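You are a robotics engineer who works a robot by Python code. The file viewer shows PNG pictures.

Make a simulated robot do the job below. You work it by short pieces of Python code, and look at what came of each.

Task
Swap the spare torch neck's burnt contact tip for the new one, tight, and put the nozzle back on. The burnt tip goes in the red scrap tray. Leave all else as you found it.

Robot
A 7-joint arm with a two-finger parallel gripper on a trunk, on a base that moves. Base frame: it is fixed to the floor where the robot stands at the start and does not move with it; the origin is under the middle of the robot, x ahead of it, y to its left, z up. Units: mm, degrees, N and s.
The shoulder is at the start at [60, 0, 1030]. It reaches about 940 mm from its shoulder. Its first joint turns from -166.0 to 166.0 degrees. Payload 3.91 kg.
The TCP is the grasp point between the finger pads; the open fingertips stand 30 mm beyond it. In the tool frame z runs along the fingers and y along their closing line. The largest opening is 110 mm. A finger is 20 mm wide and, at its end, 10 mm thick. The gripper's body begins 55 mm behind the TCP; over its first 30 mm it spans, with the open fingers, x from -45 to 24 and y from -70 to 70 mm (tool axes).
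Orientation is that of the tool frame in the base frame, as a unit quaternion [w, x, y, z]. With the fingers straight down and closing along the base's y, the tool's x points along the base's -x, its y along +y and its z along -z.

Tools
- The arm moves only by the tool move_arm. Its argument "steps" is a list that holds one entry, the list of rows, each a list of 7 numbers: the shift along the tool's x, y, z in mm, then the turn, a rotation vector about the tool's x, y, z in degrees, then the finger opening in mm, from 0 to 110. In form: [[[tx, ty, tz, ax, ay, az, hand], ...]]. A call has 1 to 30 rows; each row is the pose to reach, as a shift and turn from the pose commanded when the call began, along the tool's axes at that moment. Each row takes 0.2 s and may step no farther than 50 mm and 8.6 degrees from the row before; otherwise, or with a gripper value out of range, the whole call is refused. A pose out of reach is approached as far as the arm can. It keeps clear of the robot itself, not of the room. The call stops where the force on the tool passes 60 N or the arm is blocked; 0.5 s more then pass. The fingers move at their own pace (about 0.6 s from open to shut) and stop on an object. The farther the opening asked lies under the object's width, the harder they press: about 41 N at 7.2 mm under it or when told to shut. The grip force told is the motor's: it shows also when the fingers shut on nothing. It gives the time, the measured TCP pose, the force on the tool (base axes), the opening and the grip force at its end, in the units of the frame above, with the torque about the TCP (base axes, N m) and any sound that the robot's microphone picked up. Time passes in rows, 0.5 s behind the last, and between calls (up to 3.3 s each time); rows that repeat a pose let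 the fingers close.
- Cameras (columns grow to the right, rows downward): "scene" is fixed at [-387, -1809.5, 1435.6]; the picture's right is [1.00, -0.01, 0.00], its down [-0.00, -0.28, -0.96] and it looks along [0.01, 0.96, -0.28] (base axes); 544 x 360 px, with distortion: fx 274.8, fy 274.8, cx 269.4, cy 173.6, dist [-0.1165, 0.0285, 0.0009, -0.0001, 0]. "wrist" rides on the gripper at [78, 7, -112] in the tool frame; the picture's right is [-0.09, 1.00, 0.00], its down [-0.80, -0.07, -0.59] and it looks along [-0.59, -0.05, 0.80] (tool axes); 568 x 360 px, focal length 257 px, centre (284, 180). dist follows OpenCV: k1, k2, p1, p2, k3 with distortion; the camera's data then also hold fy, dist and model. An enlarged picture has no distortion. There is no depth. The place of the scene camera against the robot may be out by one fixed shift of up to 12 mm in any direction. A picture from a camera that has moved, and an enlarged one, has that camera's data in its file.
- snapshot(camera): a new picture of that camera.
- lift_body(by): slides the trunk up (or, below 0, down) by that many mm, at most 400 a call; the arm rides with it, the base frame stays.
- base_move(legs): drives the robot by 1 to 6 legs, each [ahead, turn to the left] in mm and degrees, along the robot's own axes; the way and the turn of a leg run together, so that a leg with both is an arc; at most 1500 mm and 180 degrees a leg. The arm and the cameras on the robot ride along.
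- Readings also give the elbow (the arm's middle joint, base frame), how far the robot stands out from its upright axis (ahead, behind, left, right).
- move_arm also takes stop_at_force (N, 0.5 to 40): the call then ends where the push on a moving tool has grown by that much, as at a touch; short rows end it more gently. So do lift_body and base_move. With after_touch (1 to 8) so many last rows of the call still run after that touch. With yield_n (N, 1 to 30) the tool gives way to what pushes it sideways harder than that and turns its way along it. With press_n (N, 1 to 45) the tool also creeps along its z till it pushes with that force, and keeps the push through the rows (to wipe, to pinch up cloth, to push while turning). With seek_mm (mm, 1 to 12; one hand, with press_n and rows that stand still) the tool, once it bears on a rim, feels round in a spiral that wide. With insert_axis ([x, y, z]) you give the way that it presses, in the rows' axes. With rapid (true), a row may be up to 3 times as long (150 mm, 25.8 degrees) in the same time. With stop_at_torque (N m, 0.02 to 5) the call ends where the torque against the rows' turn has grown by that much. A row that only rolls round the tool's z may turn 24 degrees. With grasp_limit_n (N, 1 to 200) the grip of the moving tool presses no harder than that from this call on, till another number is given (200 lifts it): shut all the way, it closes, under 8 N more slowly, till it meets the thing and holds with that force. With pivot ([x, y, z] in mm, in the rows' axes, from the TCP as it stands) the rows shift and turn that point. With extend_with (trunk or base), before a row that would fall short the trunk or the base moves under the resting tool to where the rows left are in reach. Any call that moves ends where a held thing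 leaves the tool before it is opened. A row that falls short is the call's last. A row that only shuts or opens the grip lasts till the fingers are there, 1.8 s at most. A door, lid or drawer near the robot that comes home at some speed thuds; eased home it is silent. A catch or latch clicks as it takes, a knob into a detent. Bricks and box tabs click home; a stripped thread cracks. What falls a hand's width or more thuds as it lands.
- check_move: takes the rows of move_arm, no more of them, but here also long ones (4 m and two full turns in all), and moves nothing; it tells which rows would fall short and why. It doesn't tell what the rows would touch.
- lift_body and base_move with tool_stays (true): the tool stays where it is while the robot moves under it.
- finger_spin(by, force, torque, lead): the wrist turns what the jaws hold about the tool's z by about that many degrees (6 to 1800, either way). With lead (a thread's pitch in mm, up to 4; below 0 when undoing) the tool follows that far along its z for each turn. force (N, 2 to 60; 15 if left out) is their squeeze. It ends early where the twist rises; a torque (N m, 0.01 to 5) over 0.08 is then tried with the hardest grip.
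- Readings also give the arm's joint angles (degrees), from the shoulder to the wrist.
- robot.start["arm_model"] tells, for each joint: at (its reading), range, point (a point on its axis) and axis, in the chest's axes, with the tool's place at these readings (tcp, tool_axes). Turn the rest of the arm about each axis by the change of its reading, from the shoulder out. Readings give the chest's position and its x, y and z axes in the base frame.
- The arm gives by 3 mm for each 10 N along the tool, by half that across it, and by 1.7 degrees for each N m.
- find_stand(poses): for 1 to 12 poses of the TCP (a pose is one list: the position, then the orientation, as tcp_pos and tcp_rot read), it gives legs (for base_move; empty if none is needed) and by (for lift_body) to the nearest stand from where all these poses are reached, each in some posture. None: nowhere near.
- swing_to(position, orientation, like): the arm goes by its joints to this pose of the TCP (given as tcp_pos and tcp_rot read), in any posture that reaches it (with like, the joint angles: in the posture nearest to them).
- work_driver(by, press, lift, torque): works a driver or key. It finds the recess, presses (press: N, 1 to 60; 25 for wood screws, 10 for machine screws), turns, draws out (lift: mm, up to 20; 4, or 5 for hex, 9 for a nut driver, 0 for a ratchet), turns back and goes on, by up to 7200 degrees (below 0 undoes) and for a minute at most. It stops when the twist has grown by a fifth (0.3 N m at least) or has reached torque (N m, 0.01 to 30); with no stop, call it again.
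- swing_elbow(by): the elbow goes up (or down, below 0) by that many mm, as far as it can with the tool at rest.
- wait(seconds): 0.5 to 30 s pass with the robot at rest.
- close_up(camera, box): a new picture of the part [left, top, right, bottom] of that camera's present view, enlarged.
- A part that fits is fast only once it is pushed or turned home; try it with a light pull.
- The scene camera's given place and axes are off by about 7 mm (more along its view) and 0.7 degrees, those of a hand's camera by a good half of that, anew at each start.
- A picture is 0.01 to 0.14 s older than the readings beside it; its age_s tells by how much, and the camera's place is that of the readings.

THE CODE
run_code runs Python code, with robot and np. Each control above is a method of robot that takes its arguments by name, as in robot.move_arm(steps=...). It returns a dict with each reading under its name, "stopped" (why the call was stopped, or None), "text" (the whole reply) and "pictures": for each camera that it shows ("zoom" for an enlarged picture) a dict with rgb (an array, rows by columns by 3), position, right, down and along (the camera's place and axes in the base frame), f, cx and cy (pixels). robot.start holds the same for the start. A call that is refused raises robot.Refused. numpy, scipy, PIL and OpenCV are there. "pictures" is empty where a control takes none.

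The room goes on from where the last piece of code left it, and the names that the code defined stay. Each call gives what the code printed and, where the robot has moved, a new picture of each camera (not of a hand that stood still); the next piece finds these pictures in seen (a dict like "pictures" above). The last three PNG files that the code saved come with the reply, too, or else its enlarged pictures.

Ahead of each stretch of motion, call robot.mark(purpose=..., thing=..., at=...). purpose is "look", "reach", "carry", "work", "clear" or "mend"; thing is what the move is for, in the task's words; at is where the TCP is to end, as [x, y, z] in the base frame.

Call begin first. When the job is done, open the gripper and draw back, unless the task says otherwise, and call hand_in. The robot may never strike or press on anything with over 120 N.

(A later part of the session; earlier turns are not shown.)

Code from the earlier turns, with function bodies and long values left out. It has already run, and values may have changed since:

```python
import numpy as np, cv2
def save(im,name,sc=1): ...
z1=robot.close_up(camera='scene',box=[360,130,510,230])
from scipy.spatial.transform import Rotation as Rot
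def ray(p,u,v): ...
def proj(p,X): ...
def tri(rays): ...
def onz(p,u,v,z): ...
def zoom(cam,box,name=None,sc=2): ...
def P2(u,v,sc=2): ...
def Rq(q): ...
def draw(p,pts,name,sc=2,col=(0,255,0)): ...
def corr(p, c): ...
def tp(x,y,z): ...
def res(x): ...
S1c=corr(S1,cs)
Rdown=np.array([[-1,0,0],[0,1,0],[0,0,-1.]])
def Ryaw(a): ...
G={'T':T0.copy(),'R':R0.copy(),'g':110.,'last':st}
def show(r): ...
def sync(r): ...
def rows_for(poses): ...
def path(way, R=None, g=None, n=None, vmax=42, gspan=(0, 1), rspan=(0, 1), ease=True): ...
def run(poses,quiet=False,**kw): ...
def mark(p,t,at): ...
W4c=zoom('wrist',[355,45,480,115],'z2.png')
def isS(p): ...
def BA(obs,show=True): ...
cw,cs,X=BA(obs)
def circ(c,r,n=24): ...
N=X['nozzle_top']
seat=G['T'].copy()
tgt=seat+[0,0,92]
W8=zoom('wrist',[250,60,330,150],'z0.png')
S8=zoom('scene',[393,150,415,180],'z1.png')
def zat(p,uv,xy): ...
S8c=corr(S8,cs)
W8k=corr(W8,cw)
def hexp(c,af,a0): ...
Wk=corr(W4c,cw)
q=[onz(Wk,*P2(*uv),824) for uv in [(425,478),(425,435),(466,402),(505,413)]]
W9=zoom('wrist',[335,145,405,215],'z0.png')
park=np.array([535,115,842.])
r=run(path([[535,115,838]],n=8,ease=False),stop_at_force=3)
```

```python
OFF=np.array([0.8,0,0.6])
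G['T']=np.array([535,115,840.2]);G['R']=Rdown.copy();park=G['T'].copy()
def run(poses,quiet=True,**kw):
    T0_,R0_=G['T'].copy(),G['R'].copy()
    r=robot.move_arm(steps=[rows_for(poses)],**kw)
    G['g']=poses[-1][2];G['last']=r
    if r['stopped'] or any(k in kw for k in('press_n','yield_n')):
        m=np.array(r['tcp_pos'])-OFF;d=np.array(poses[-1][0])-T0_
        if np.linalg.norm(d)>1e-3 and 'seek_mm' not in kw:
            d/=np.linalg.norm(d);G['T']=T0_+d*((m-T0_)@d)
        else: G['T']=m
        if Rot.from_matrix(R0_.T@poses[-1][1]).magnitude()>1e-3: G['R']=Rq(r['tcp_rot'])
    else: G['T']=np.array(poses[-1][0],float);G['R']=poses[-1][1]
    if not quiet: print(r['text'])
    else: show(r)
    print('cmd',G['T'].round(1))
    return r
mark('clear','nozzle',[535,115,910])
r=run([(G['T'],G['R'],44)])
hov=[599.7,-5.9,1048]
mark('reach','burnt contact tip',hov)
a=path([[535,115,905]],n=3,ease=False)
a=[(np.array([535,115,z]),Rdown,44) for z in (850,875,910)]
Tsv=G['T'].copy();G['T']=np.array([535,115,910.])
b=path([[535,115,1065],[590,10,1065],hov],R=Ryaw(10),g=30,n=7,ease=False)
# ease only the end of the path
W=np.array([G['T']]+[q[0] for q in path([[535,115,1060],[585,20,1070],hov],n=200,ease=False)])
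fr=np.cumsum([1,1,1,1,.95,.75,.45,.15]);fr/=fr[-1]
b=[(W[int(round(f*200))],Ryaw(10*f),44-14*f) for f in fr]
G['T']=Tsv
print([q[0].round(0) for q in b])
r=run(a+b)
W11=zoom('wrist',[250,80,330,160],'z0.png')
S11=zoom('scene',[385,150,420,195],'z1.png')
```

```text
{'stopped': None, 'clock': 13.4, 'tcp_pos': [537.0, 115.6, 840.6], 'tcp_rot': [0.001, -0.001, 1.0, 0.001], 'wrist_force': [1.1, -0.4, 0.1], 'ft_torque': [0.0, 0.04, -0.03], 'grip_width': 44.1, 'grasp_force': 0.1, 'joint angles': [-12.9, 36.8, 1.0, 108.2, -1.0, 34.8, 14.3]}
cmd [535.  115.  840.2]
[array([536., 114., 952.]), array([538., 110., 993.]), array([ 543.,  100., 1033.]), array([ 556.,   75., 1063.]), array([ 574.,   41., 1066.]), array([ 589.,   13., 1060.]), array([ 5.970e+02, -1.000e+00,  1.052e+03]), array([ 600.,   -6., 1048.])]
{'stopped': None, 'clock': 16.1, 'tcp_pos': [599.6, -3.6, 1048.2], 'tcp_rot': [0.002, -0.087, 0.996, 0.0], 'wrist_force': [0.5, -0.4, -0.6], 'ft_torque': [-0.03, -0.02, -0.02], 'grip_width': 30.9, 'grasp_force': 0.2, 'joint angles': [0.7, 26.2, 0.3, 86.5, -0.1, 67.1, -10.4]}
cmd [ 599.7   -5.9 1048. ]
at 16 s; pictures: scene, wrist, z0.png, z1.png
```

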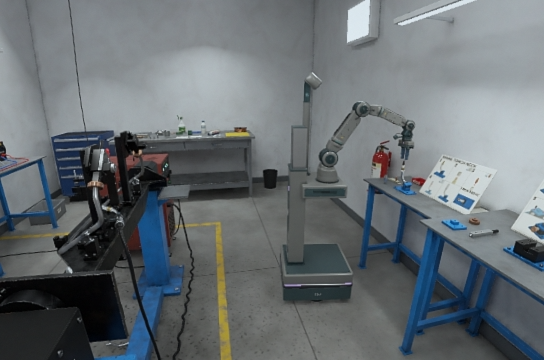

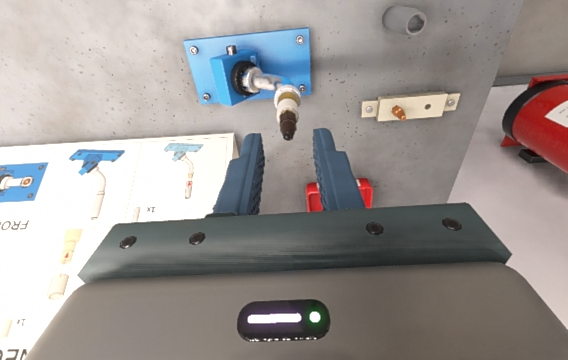

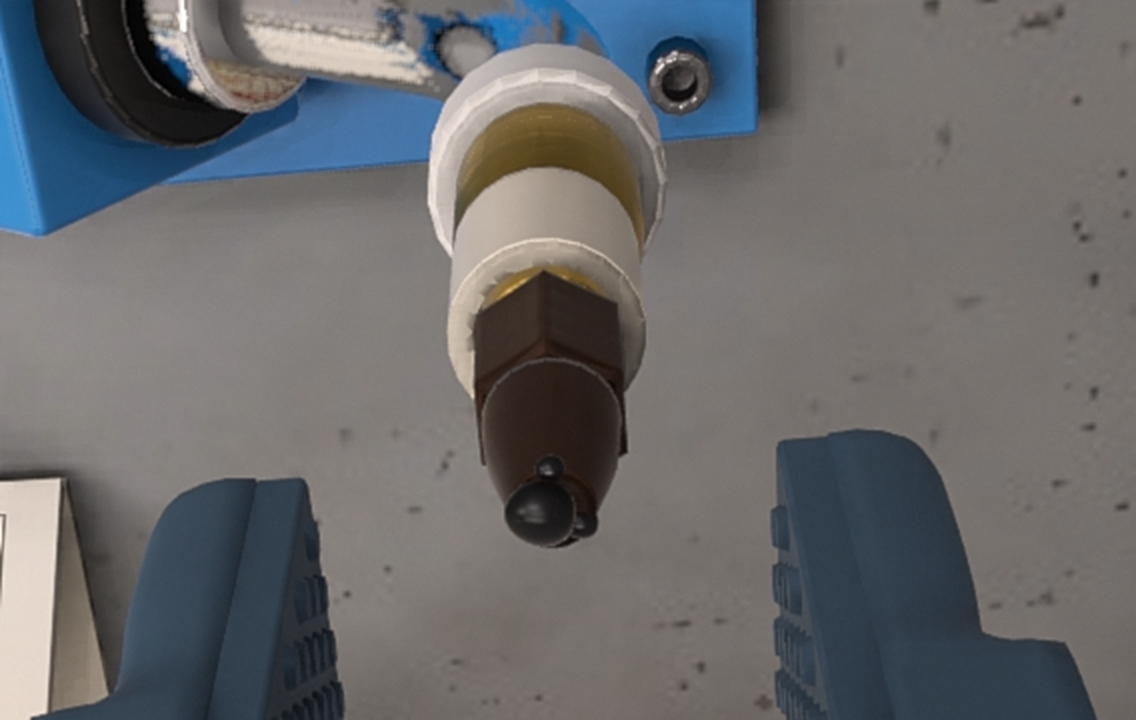

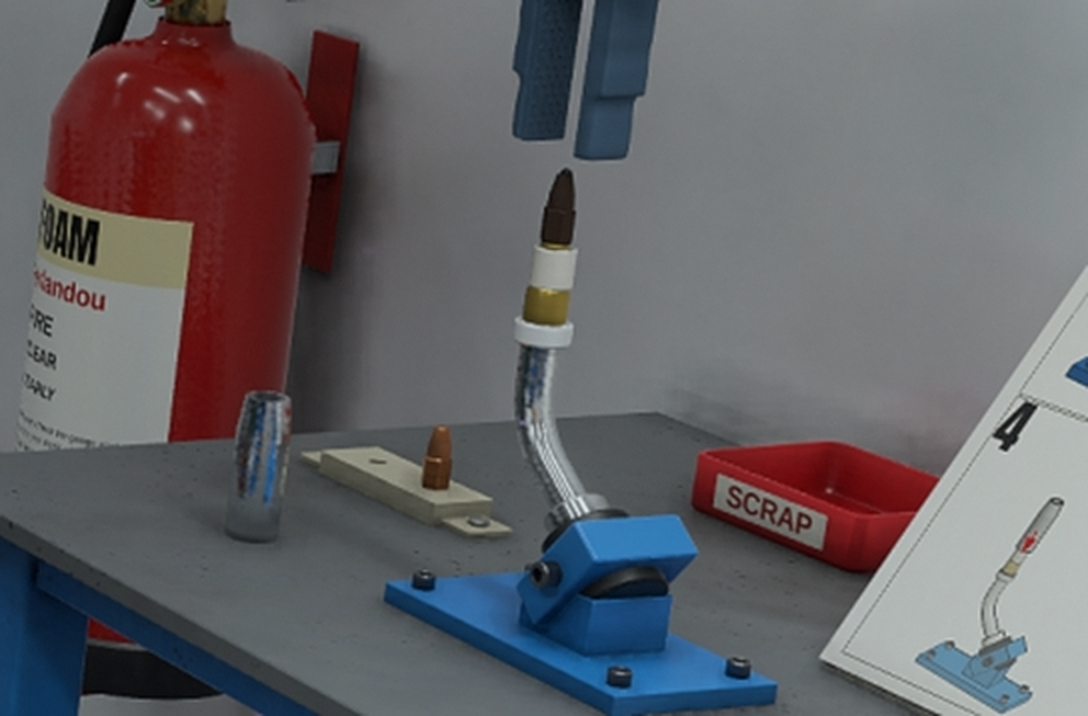

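```python
S12=zoom('scene',[398,152,412,170],'z1.png')
S12c=corr(S12,cs)
print(W11['position'],W11['right'],W11['down'],W11['along'])
W11k=corr(W11,cw)
for z,uvs in ((973.5,[(475,314),(543,271),(617,303)]),(988.5,[(476,386),(547,338),(624,372),(628,451),(484,465)])):
    q=np.array([onz(W11k,*P2(*uv),z) for uv in uvs]);print(q.round(1))
print('sleeve',onz(W11k,*P2(547,334),971.5),'collar',onz(W11k,*P2(547,181),937))
Tm=G['T']+OFF
pp=[Tm+G['R']@np.array([x,y,30]) for x in(-10,10) for y in(-15.4,15.4)]
draw(W11k,pp+hexp([600.5,-6.2,973.5],11.8,10)+hexp([600.5,-6.2,988.5],11.8,10)+circ([600.5,-6.2,971.5],8.3),'z0.png')
pp=[Tm+G['R']@np.array([x,y,30]) for x in(-10,10) for y in(-15.4,15.4,-25.4)]
draw(S12c,pp+hexp([600.5,-6.2,973.5],11.8,10)+hexp([600.5,-6.2,988.5],11.8,10),'z1.png')
```

```text
[ 521.4  -12.7 1158.8] [-8.540e-02  9.964e-01  3.000e-04] [0.7998 0.0684 0.5963] [ 0.5941  0.0512 -0.8028]
[[597.6 -13.4 973.5]
 [593.3  -8.  973.5]
 [595.6  -1.5 973.5]]
[[ 5.973e+02 -1.300e+01  9.885e+02]
 [ 5.928e+02 -7.700e+00  9.885e+02]
 [ 5.951e+02 -1.400e+00  9.885e+02]
 [ 6.019e+02 -4.000e-01  9.885e+02]
 [ 6.041e+02 -1.180e+01  9.885e+02]]
sleeve [599.67609668  -7.07717506 971.5       ] collar [598.54154997  -7.09336284 937.        ]
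at 16 s; pictures: z0.png, z1.png
```

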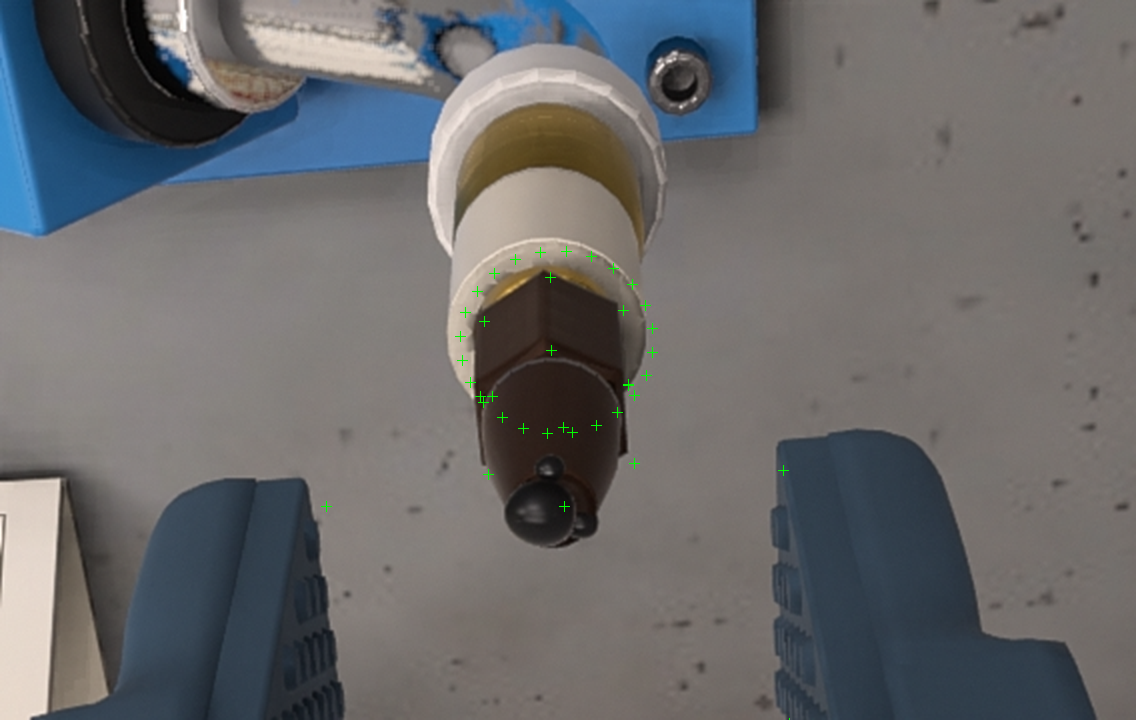

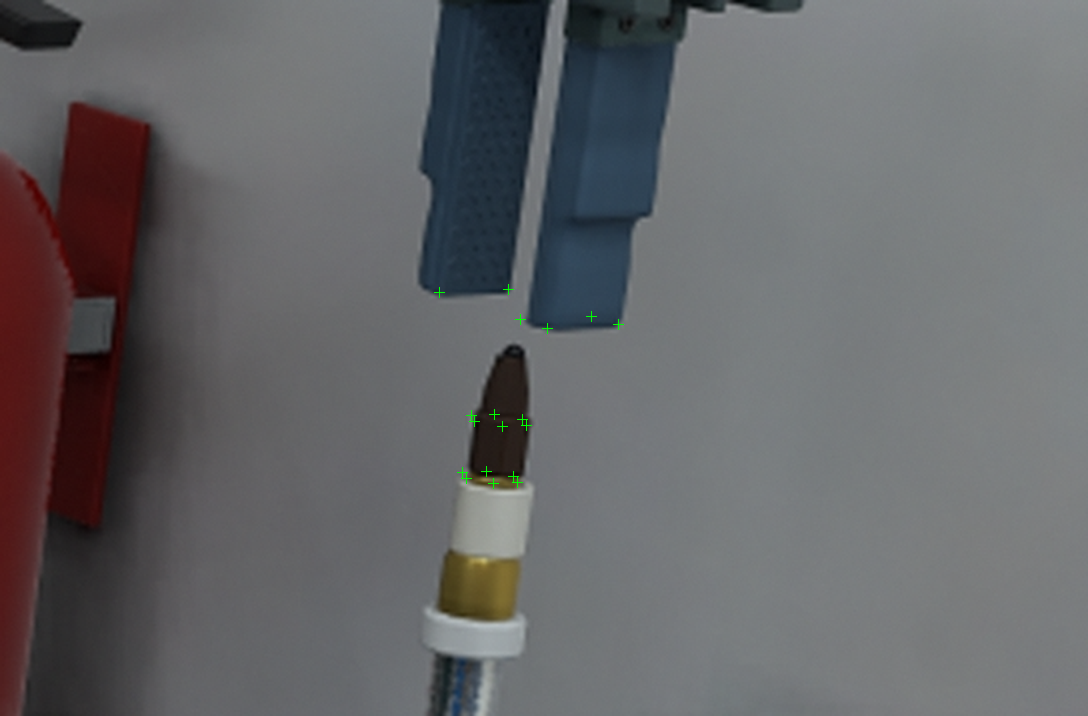

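```python
tgt=[600.0,-5.7,1006.5]
mark('reach','burnt contact tip',tgt)
r=run(path([tgt],g=20,n=4))
W13=zoom('wrist',[250,100,330,180],'z0.png')
S13=zoom('scene',[398,152,412,170],'z1.png')
print(W13['position'])
```

```text
{'stopped': None, 'clock': 17.6, 'tcp_pos': [601.5, -4.8, 1007.1], 'tcp_rot': [0.001, -0.087, 0.996, 0.0], 'wrist_force': [0.1, 0.0, 0.7], 'ft_torque': [0.0, -0.02, -0.01], 'grip_width': 20.6, 'grasp_force': 0.1, 'joint angles': [0.7, 28.6, 0.3, 89.8, -0.2, 61.5, -10.4]}
cmd [ 600.    -5.7 1006.5]
[ 523.8  -10.7 1119.6]
at 18 s; pictures: scene, wrist, z0.png, z1.png
```

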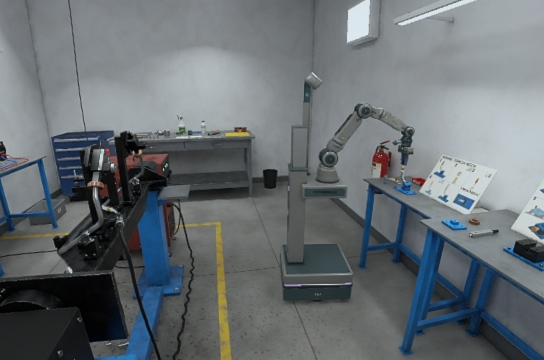

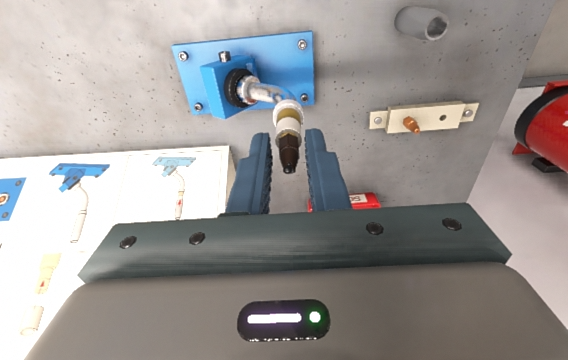

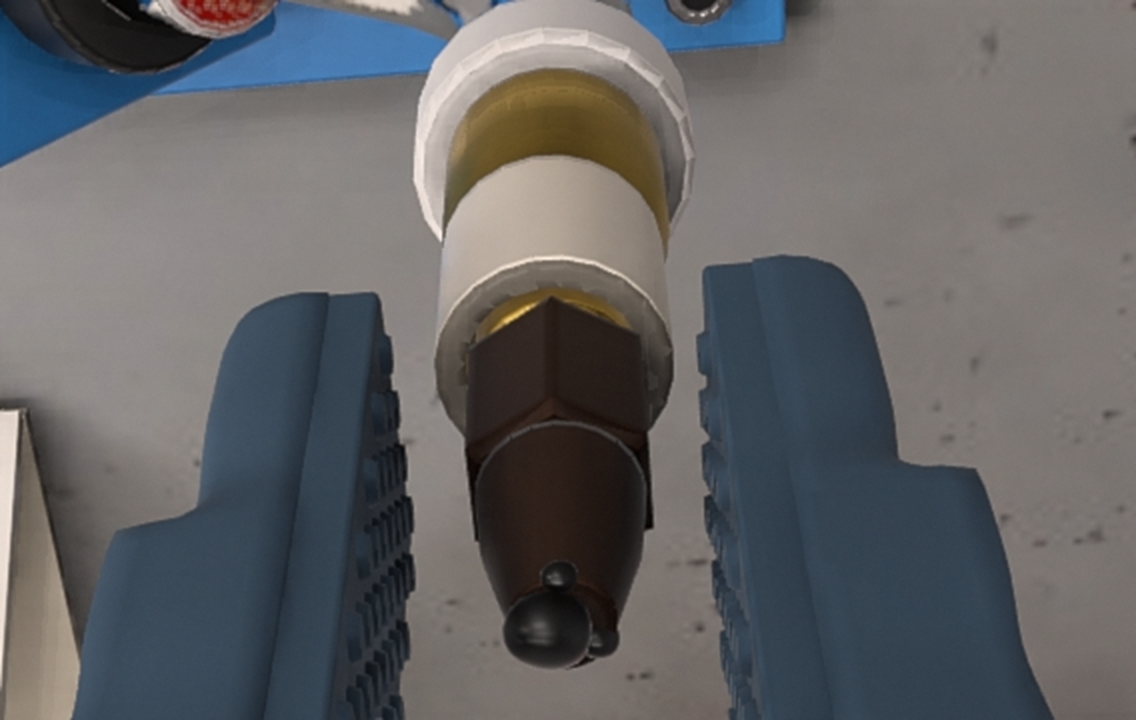

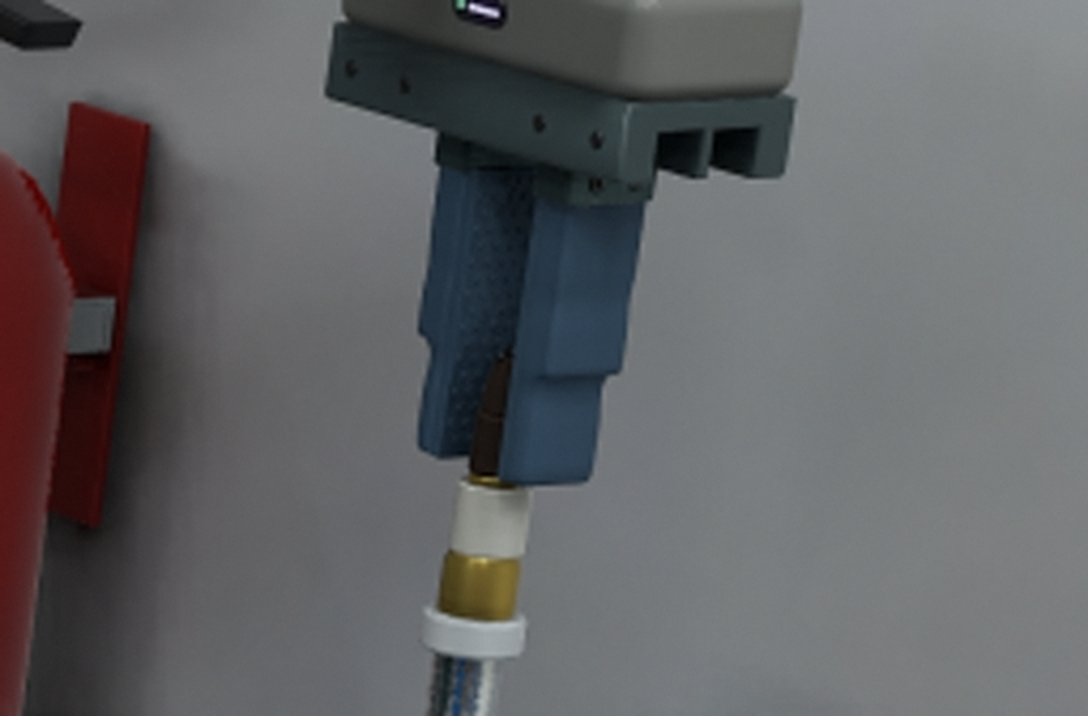

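```python
tgt=np.array([598.9,-5.7,1007.0])
mark('work','burnt contact tip',tgt)
r=run([(tgt,G['R'],14),(tgt,G['R'],0)])
W14=zoom('wrist',[250,100,330,180],'z0.png')
S14=zoom('scene',[398,152,412,170])
tipseat=tgt.copy();r14=r
r=robot.finger_spin(by=-1800,force=25,torque=1.5,lead=-1.0)
print(r['text'])
W15=zoom('wrist',[250,100,330,180],'z1.png')
S15=zoom('scene',[398,152,412,170],'z2.png')
```

```text
{'stopped': None, 'clock': 18.1, 'tcp_pos': [601.1, -4.3, 1007.2], 'tcp_rot': [0.002, -0.087, 0.996, -0.001], 'wrist_force': [0.6, 2.7, -0.1], 'ft_torque': [0.01, -0.05, -0.05], 'grip_width': 12.2, 'grasp_force': 41.1, 'joint angles': [0.7, 28.4, 0.3, 90.0, -0.2, 61.4, -10.4]}
cmd [ 598.9   -5.7 1007. ]
clock: 88.0
tcp_pos: [600.2, -4.2, 1012.4]
tcp_rot: [0.002, 0.996, 0.085, 0.0]
wrist_force: [0.1, -0.2, 0.6]
mean force: [-0.02, 0.21, 0.01]
ft_torque: [-0.02, -0.01, -0.01]
grip_width: 20.9
grasp_force: 0.1
joint angles: [28.3, 33.7, 40.7, 89.8, -23.7, 65.2, -172.1]
elbow: [276.5, -89.4, 1333.7]
trunk travel left (down, up): [-476.0, 134.0]
robot x, y, heading: [-0.2, 1.0, -0.0]
stands out: [702.0, 250.0, 258.0, 258.0]
chest position: [-0.8, 0.4, 1032.4]
chest axes: [[1.0, 0.0, -0.0001], [0.0, 1.0, 0.0], [0.0001, 0.0, 1.0]]
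fingers rolled: -1080.0
strokes: 7
at 88 s; pictures: scene, wrist, z0.png, z1.png, z2.png
```

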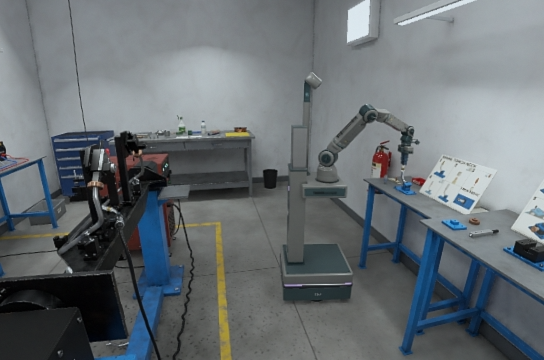

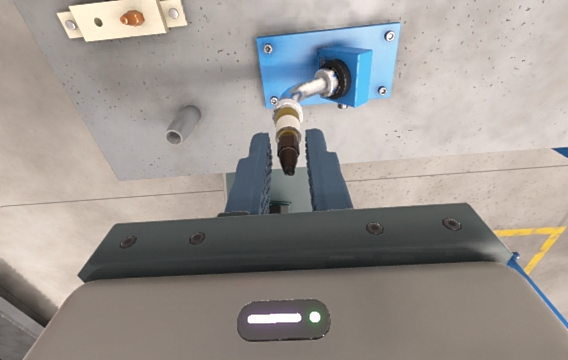

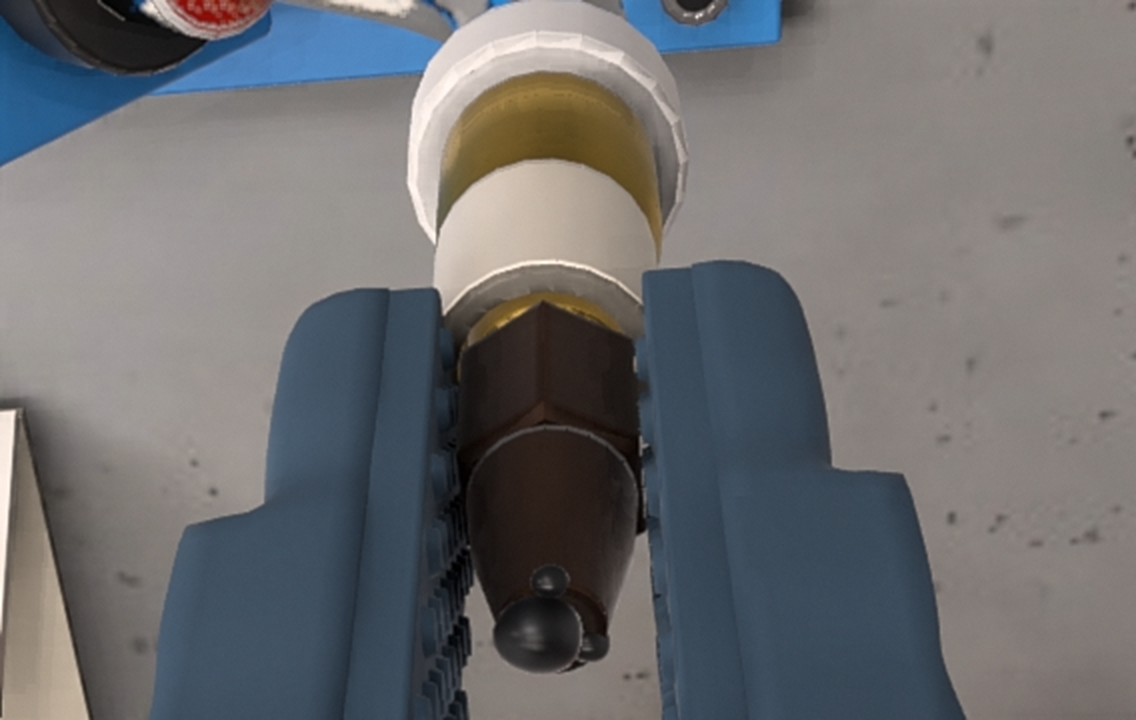

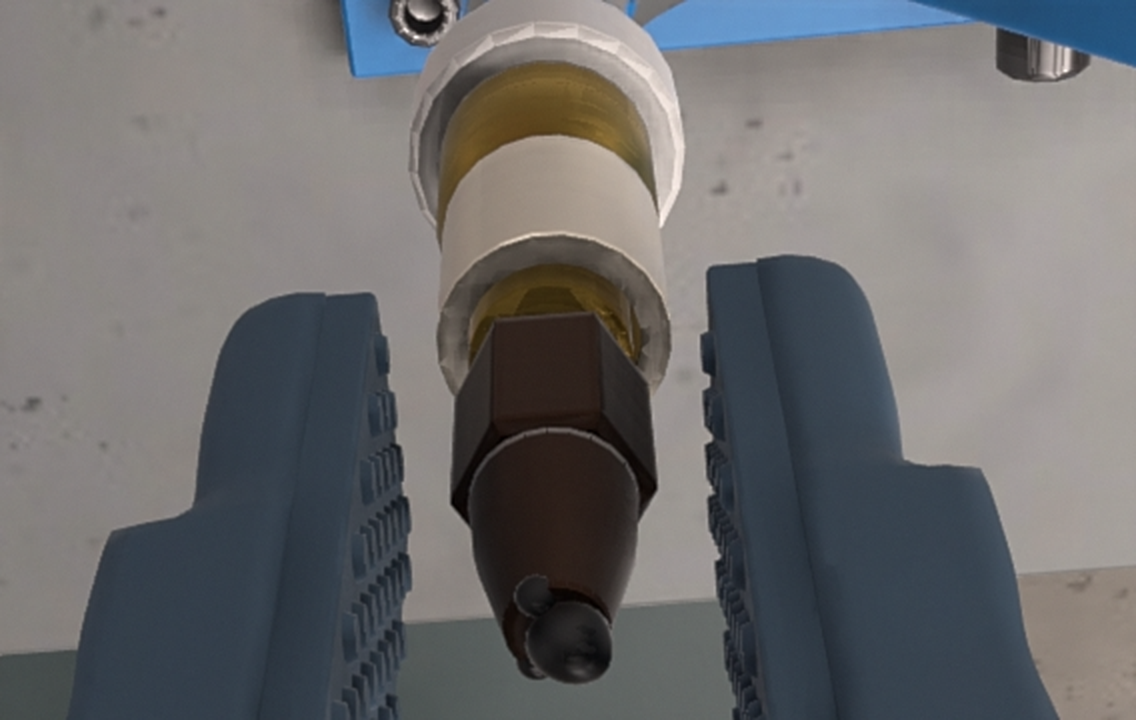

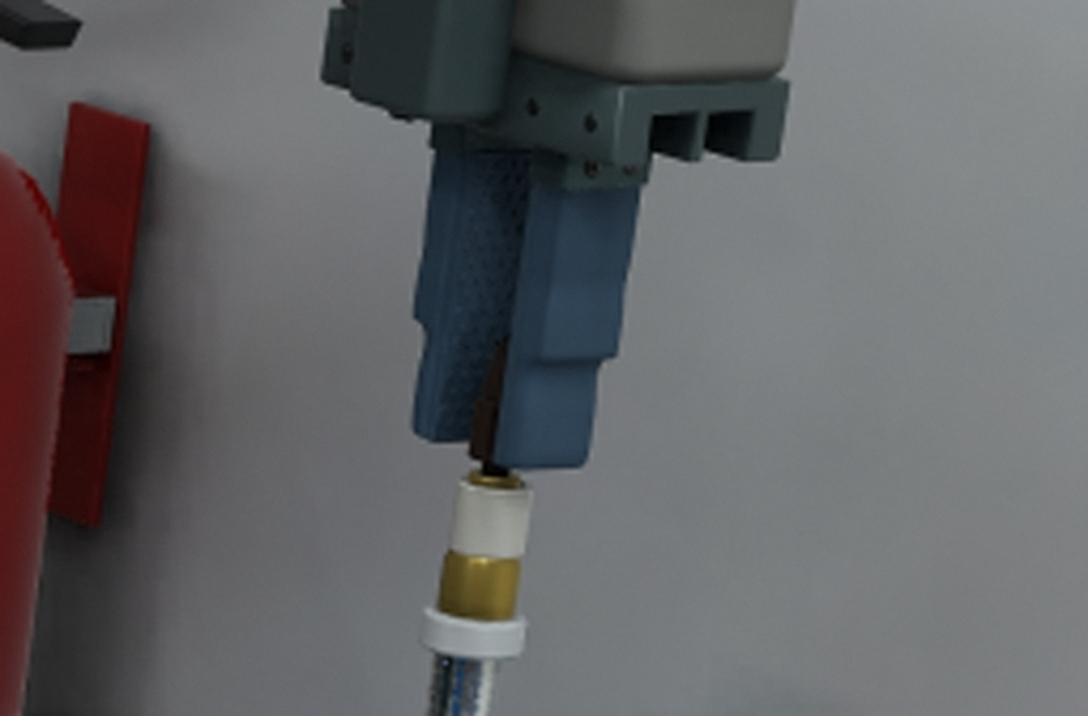

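```python
r15=r
mark('work','burnt contact tip',[600,-5,1016])
r=robot.finger_spin(by=-1440,force=25,torque=1.5,lead=-1.25)
print(r['text'])
W16=zoom('wrist',[250,100,330,180],'z1.png')
S16=zoom('scene',[398,152,412,170],'z2.png')
```

```text
clock: 129.1
tcp_pos: [601.6, -5.5, 1019.8]
tcp_rot: [0.001, 0.986, 0.17, 0.001]
wrist_force: [-1.8, 0.7, -1.3]
ft_torque: [-0.02, 0.02, -0.02]
grip_width: 11.1
grasp_force: 24.5
joint angles: [40.1, 42.4, 62.7, 89.3, -39.1, 72.5, -170.9]
elbow: [287.6, -148.6, 1298.8]
trunk travel left (down, up): [-477.0, 133.0]
robot x, y, heading: [-0.2, 1.0, -0.0]
stands out: [701.0, 250.0, 258.0, 258.0]
chest position: [-0.8, 0.4, 1032.7]
chest axes: [[1.0, 0.0, -0.0001], [0.0, 1.0, 0.0], [0.0001, 0.0, 1.0]]
fingers rolled: -550.0
strokes: 4
stopped: it has come off its thread and is still held
at 129 s; pictures: scene, wrist, z1.png, z2.png
```

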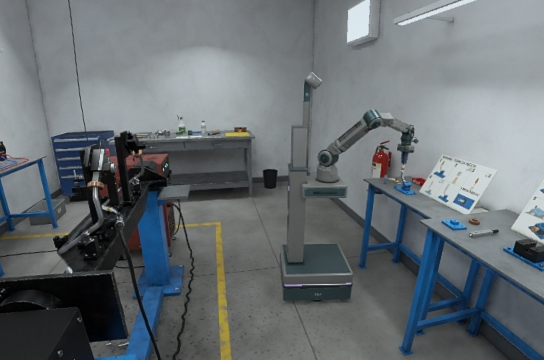

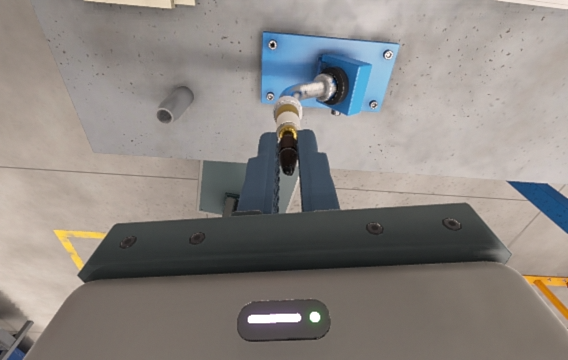

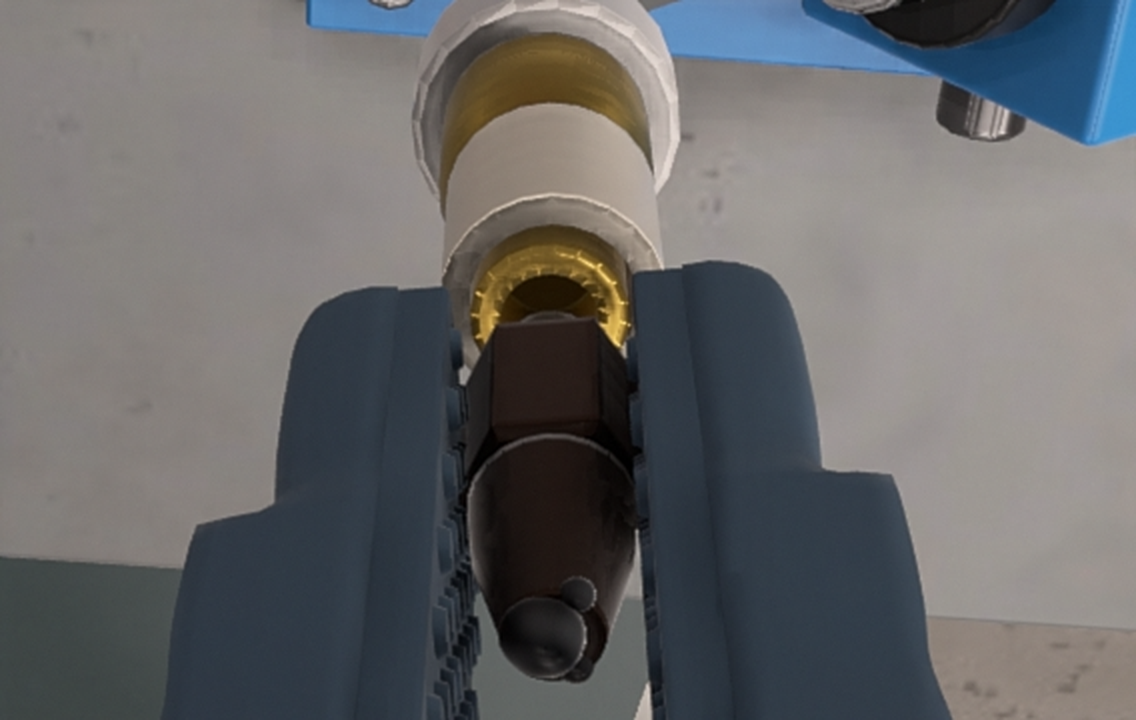

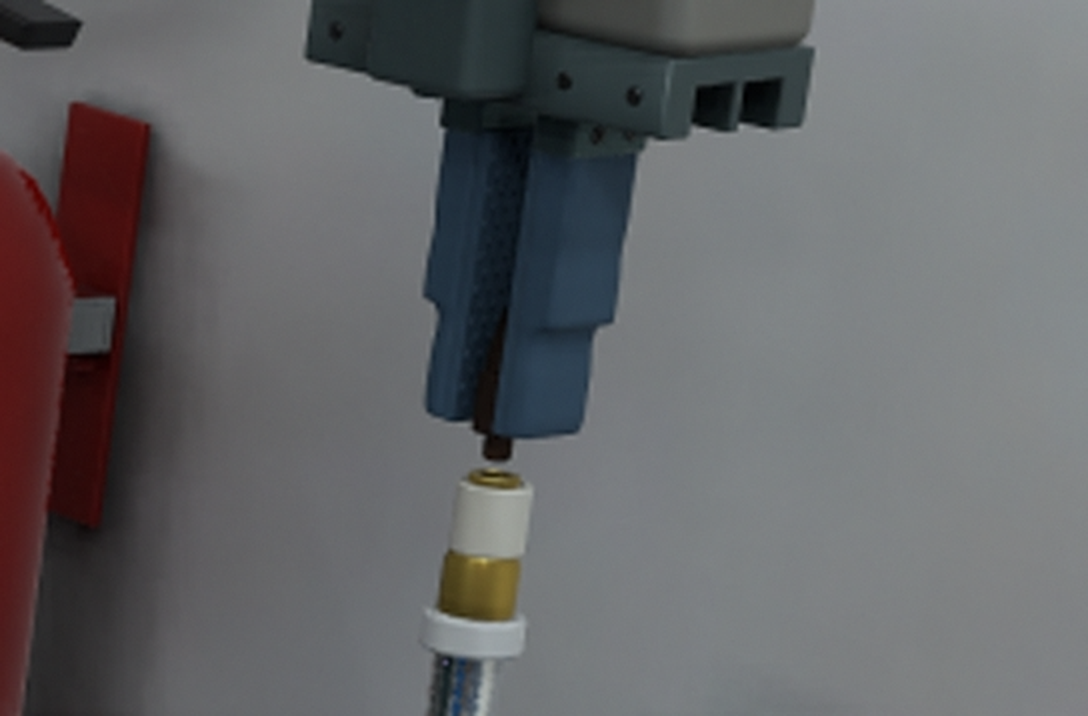

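```python
r16=r
W9k=corr(W9,cw);S11c=corr(S11,cs)
def T2(lst): 
    X_,e=tri([ray(p,*P2(*uv)) for p,uv in lst]);return X_.round(1),np.round(e,1)
print('rim FL',T2([(W9k,(772,222)),(S11c,(699,455))]))
print('rim BL',T2([(W9k,(795,580)),(S11c,(826,441))]))
print('label',T2([(W9k,(650,217)),(S11c,(717,474))]))
print('bench back',onz(W9k,*P2(810,556),798),onz(W9k,*P2(1130,496),798))
for uv in [(699,455),(826,441),(868,514)]: print(onz(S11c,*P2(*uv),827).round(0))
print('floor corner',onz(W9k,*P2(722,486),800))
print(cs)
Z=corr(z1['pictures']['zoom'],cs)
# placard's left edge lies in the vertical plane through its foot, square to the bench
o,d=ray(Z,*P2(569,186));n=np.array([-np.sin(np.radians(10)),np.cos(np.radians(10)),0]);f0=onz(S1c,*P2(778,582),798)
print('placard top left',o+d*((f0-o)@n)/(d@n))
print(W16['position'],W15['position'],W14['position'])
```

```text
rim FL (array([775. , 152.2, 824.9]), array([0.8, 0.8]))
rim BL (array([848.9, 167.2, 827.9]), array([1.1, 1.1]))
label (array([774.8, 133.8, 820.9]), array([0.6, 0.6]))
bench back [872.13816662 183.18716041 798.        ] [861.84680913 240.69102067 798.        ]
[772. 146. 827.]
[849. 168. 827.]
[801.  51. 827.]
floor corner [851.31071287 162.96802513 800.        ]
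[-3.63359627  1.55343958 -2.60430102  0.17633917  0.68803783  0.09957076]
placard top left [ 865.02350533  -42.17731539 1062.39984967]
[ 675.8   15.2 1130.6] [ 677.9    2.  1123.8] [ 523.3  -10.2 1119.5]
at 129 s; pictures: none, as the robot has not moved
```

```python
def yaw_of(R):
    M=R@Rdown.T;return np.degrees(np.arctan2(M[1,0],M[0,0]))
def flow(way,y0,y1,g,n,rspan=(0,1),gspan=(0,1),ramp=0.25):
    # trapezoid speed along a smooth curve; yaw from y0 to y1, fingers straight down
    W=np.array([G['T']]+[q[0] for q in path(way,n=300,ease=False)])
    def trap(t,a):
        t=np.clip(t,0,1);v=1/(1-a)
        return v*t*t/(2*a) if t<a else (1-v*(1-t)**2/(2*a) if t>1-a else v*(t-a/2))
    out=[]
    for i in range(1,n+1):
        t=i/n;s=trap(t,ramp)*300
        T=np.array([np.interp(s,np.arange(301),W[:,j]) for j in range(3)])
        sr=trap((t-rspan[0])/(rspan[1]-rspan[0]),0.12)
        sg=np.clip((t-gspan[0])/(gspan[1]-gspan[0]),0,1)
        out.append((T,Ryaw(y0+(y1-y0)*sr),G['g']+(g-G['g'])*sg))
    return out
G['T']=np.array(r16['tcp_pos'])-OFF;y0=yaw_of(Rq(r16['tcp_rot']))%360;print(y0)
G['R']=Rq(r16['tcp_rot']);G['g']=0
drop=[812,108,845]
ps=flow([[600.8,-5.5,1060],[700,70,1040],[812,108,980],drop],y0,10,0,30,rspan=(0,0.88))
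print([q[0].round(0).tolist() for q in ps])
rw=rows_for(ps)
print(max(np.degrees(Rot.from_matrix(a[1].T@b[1]).magnitude()) for a,b in zip(ps,ps[1:])))
print(np.round(rw,1)[[0,5,20,24,25,26,29]])
print(robot.check_move(steps=[rw])['text'])
```

```text
199.5649219207491
[[601.0, -5.0, 1020.0], [601.0, -5.0, 1024.0], [602.0, -5.0, 1030.0], [604.0, -3.0, 1037.0], [610.0, 1.0, 1045.0], [619.0, 8.0, 1050.0], [631.0, 17.0, 1052.0], [645.0, 28.0, 1051.0], [658.0, 38.0, 1048.0], [672.0, 48.0, 1045.0], [687.0, 57.0, 1040.0], [701.0, 65.0, 1035.0], [716.0, 73.0, 1029.0], [731.0, 79.0, 1023.0], [745.0, 85.0, 1016.0], [760.0, 90.0, 1008.0], [773.0, 95.0, 997.0], [784.0, 98.0, 984.0], [792.0, 101.0, 969.0], [798.0, 103.0, 953.0], [803.0, 105.0, 936.0], [807.0, 106.0, 919.0], [809.0, 107.0, 902.0], [810.0, 107.0, 887.0], [811.0, 108.0, 874.0], [812.0, 108.0, 864.0], [812.0, 108.0, 855.0], [812.0, 108.0, 850.0], [812.0, 108.0, 846.0], [812.0, 108.0, 845.0]]
8.159647121244433
[[ 0.000e+00 -0.000e+00 -1.200e+00  1.000e-01 -1.000e-01  1.300e+00
   0.000e+00]
 [ 2.190e+01 -6.900e+00 -3.080e+01  1.000e-01 -1.000e-01  3.600e+01
   0.000e+00]
 [ 2.275e+02 -3.650e+01  8.360e+01 -1.000e-01 -2.000e-01  1.584e+02
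   0.000e+00]
 [ 2.360e+02 -3.660e+01  1.454e+02  2.000e-01  2.000e-01 -1.730e+02
   0.000e+00]
 [ 2.365e+02 -3.660e+01  1.559e+02  2.000e-01  2.000e-01 -1.706e+02
   0.000e+00]
 [ 2.367e+02 -3.660e+01  1.640e+02  2.000e-01  2.000e-01 -1.704e+02
   0.000e+00]
 [ 2.367e+02 -3.660e+01  1.745e+02  2.000e-01  2.000e-01 -1.704e+02
   0.000e+00]]
would fall short: row 17, 18, 19, 20, 21, 22, 23, 24, 25, 26, 27, 28, 29, 30 (row 17: the arm is stretched; short by 4.0 mm and 2.0 degrees; no clear posture reaches the last pose from here; it does with the base 100.0 mm ahead and 0.0 to the left; it does with the tool turned by [5.0, -30.0, 0.0] degrees about the base axes; with extend_with the robot looks for a place from which the rows are in reach)
at 129 s; pictures: scene, wrist
```

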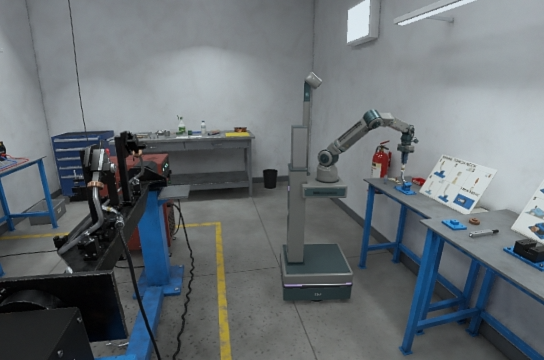

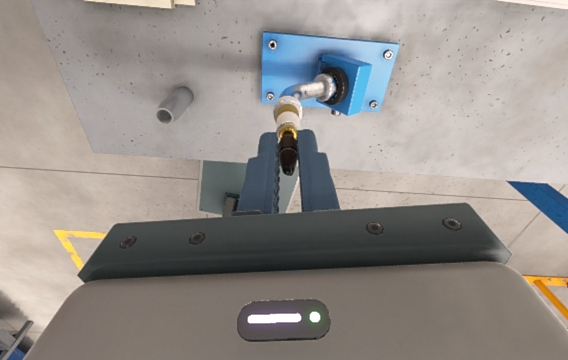

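```python
def rows_for(poses):
    rows=[];prev=np.zeros(3)
    for T,R,g in poses:
        v=np.degrees(Rot.from_matrix(G['R'].T@R).as_rotvec());a=np.linalg.norm(v)
        if a>90:
            v2=v*(a-360)/a
            if np.linalg.norm(v2-prev)<np.linalg.norm(v-prev): v=v2
        prev=v
        rows.append([float(a) for a in list(G['R'].T@(np.array(T)-G['T']))+list(v)+[g]])
    return rows
def lean(a): return Rot.from_rotvec(np.radians(a)*np.array([np.sin(np.radians(10)),-np.cos(np.radians(10)),0])).as_matrix()
drop=[803,104,841]
for tl in (20,25,30):
    ps=flow([[600.8,-5.5,1060],[690,65,1030],[770,98,950],drop],y0,10,0,30,rspan=(0,0.92))
    out=[]
    for i,(T,R,g) in enumerate(ps):
        t=np.clip((i+1-5)/22,0,1);out.append((T,lean(tl*(3*t*t-2*t**3))@R,g))
    print(tl,max(np.degrees(Rot.from_matrix(a[1].T@b[1]).magnitude()) for a,b in zip(out,out[1:])),(out[-1][1][:,2]).round(2))
    print(robot.check_move(steps=[rows_for(out)])['text'])
    globals()[f'ps{tl}']=out
```

```text
20 7.922282630161386 [ 0.34  0.06 -0.94]
every row is in reach
25 7.987563401365394 [ 0.42  0.07 -0.91]
every row is in reach
30 8.066633600589473 [ 0.49  0.09 -0.87]
every row is in reach
at 129 s; pictures: scene, wrist
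```

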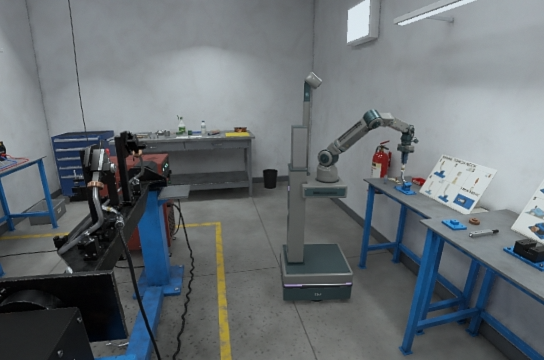

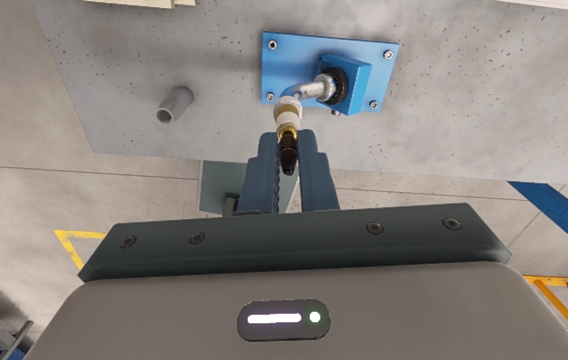

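```python
ps=ps25
edge=[np.array([711,-69,798])+t*(np.array([865,-42,1062])-np.array([711,-69,798])) for t in np.linspace(0,1,30)]
dm=[]
for T,R,g in ps:
    c=T+R@np.array([85,7,-112]);f=T+R@np.array([10,0,32])
    dm.append((min(np.linalg.norm(c-e) for e in edge),np.linalg.norm(c-[600,-6,975]),np.linalg.norm(c-[645,151,841]),np.linalg.norm(f-[782,104,826])))
print(np.min(dm,0));print([(T+R@np.array([10,0,32])).round(0).tolist() for T,R,g in ps[-8:]])
if (np.min(dm,0)>[60,60,50,12]).all():
    mark('carry','burnt contact tip',drop)
    r=run(ps,quiet=False)
    W17=zoom('wrist',[200,90,380,205],'z0.png')
    S17=zoom('scene',[395,160,435,195],'z1.png')
```

```text
[155.84995293  90.54580582  96.36022755  18.84417724]
[[791.0, 97.0, 857.0], [796.0, 100.0, 844.0], [799.0, 102.0, 833.0], [802.0, 103.0, 824.0], [805.0, 104.0, 817.0], [806.0, 105.0, 812.0], [807.0, 105.0, 809.0], [807.0, 105.0, 808.0]]
clock: 135.4
tcp_pos: [802.0, 105.1, 840.3]
tcp_rot: [0.217, -0.085, 0.972, 0.017]
wrist_force: [0.1, 0.5, -0.6]
ft_torque: [0.0, 0.0, -0.03]
grip_width: 10.6
grasp_force: 41.3
joint angles: [-1.5, 61.0, 12.6, 62.8, -17.0, 32.5, 7.6]
elbow: [409.4, 20.2, 1184.5]
joints allow a turn about the tool's z of: [200.0, -200.0]
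trunk travel left (down, up): [-477.0, 133.0]
robot x, y, heading: [-0.2, 1.0, -0.0]
stands out: [825.0, 250.0, 258.0, 258.0]
chest position: [0.1, 0.3, 1032.0]
chest axes: [[1.0, 0.0, -0.0002], [0.0, 1.0, -0.0002], [0.0002, 0.0002, 1.0]]
cmd [803. 104. 841.]
at 135 s; pictures: scene, wrist, z0.png, z1.png
```

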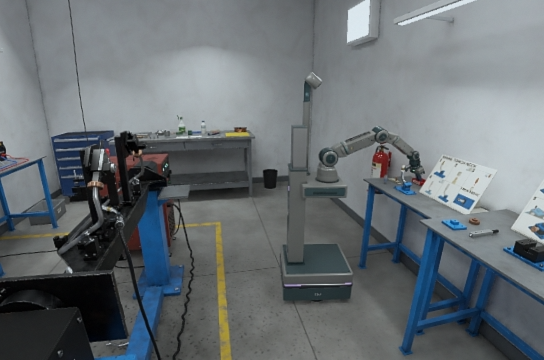

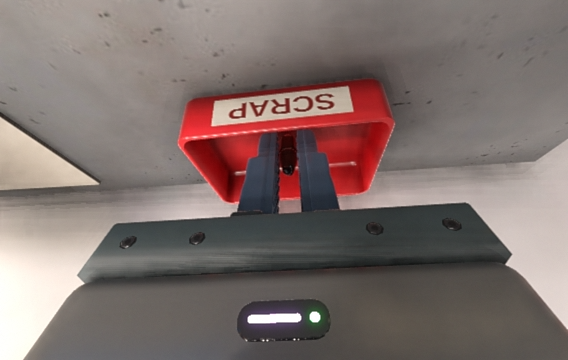

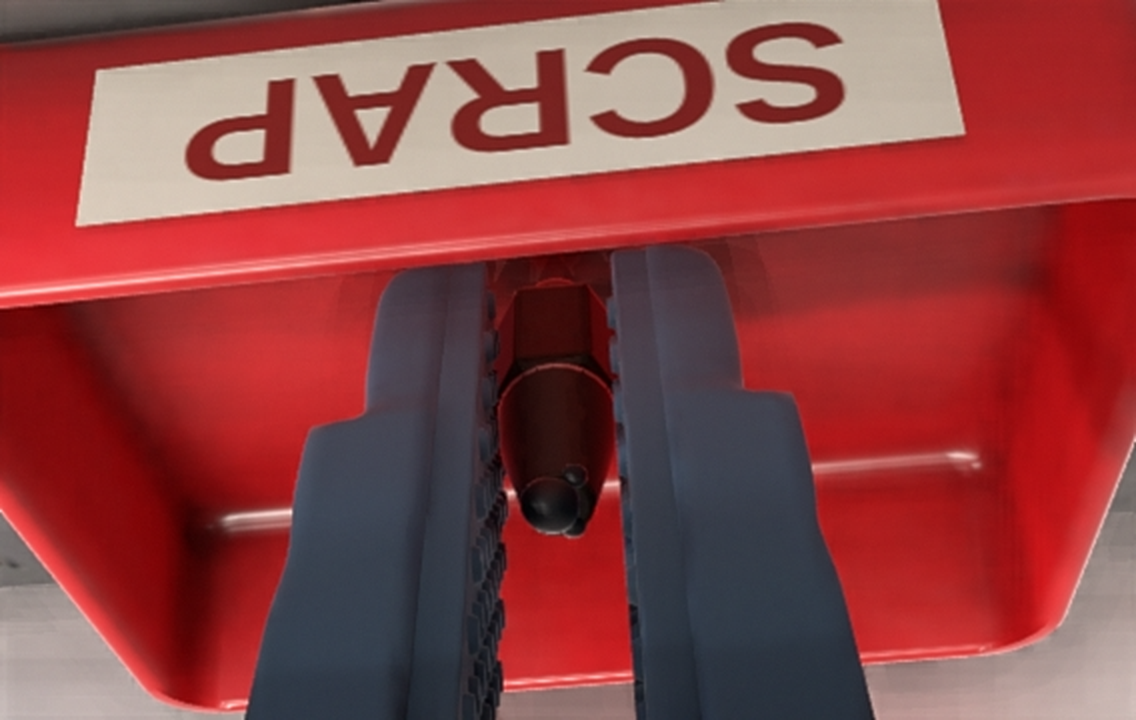

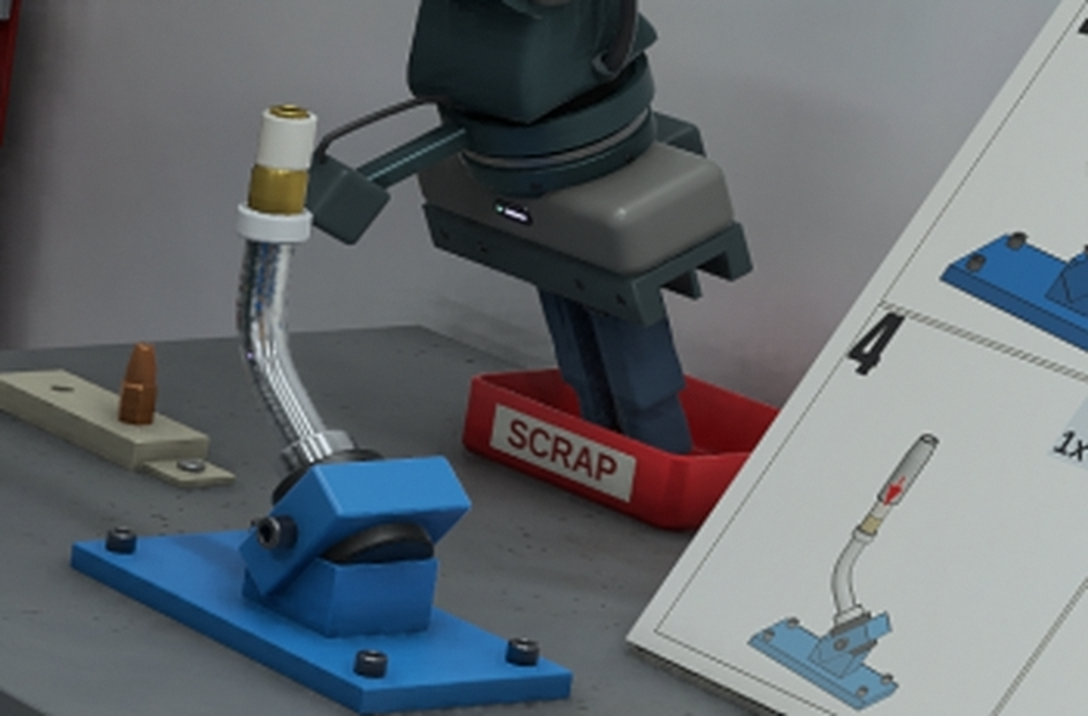

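```python
mark('clear','burnt contact tip',[790,102,880])
r=run([(G['T'],G['R'],28)])
hov=[644.8,151.2,884]
ps=path([[785,100,915],[660,148,925],hov],R=Ryaw(10),g=24,n=11,rspan=(0.1,1))
print([q[0].round(0).tolist() for q in ps]);print(robot.check_move(steps=[rows_for(ps)])['text'])
mark('reach','new contact tip',hov)
r=run(ps,quiet=False);r18=r
W18=zoom('wrist',[250,80,330,160],'z0.png')
S18=zoom('scene',[392,165,408,187],'z1.png')
S18b=zoom('scene',[405,172,427,192],'z2.png')
print(W18['position'])
```

```text
{'stopped': None, 'clock': 135.9, 'tcp_pos': [802.1, 105.2, 840.2], 'tcp_rot': [0.217, -0.085, 0.972, 0.017], 'wrist_force': [-0.7, -0.1, 0.2], 'ft_torque': [0.04, 0.01, -0.05], 'grip_width': 27.5, 'grasp_force': 0.0, 'joint angles': [-1.6, 61.1, 12.6, 62.8, -17.0, 32.5, 7.6]}
cmd [803. 104. 841.]
[[802.0, 104.0, 846.0], [797.0, 103.0, 859.0], [789.0, 104.0, 879.0], [773.0, 107.0, 899.0], [749.0, 114.0, 914.0], [721.0, 124.0, 920.0], [694.0, 135.0, 920.0], [670.0, 143.0, 913.0], [654.0, 149.0, 900.0], [647.0, 151.0, 889.0], [645.0, 151.0, 884.0]]
every row is in reach
clock: 138.9
tcp_pos: [645.4, 152.4, 884.7]
tcp_rot: [0.0, -0.088, 0.996, 0.0]
wrist_force: [-0.7, -0.4, -0.5]
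ft_torque: [0.0, -0.01, 0.0]
grip_width: 24.0
grasp_force: 0.0
joint angles: [-5.2, 47.2, 15.2, 80.4, -13.9, 54.2, 13.8]
elbow: [360.9, 36.5, 1260.5]
joints allow a turn about the tool's z of: [200.0, -210.0]
trunk travel left (down, up): [-477.0, 133.0]
robot x, y, heading: [-0.2, 1.0, -0.0]
stands out: [701.0, 250.0, 258.0, 258.0]
chest position: [-0.0, 0.2, 1031.6]
chest axes: [[1.0, 0.0, -0.0001], [0.0, 1.0, -0.0001], [0.0001, 0.0001, 1.0]]
cmd [644.8 151.2 884. ]
[567.  145.6 995.2]
at 139 s; pictures: scene, wrist, z0.png, z1.png, z2.png
```

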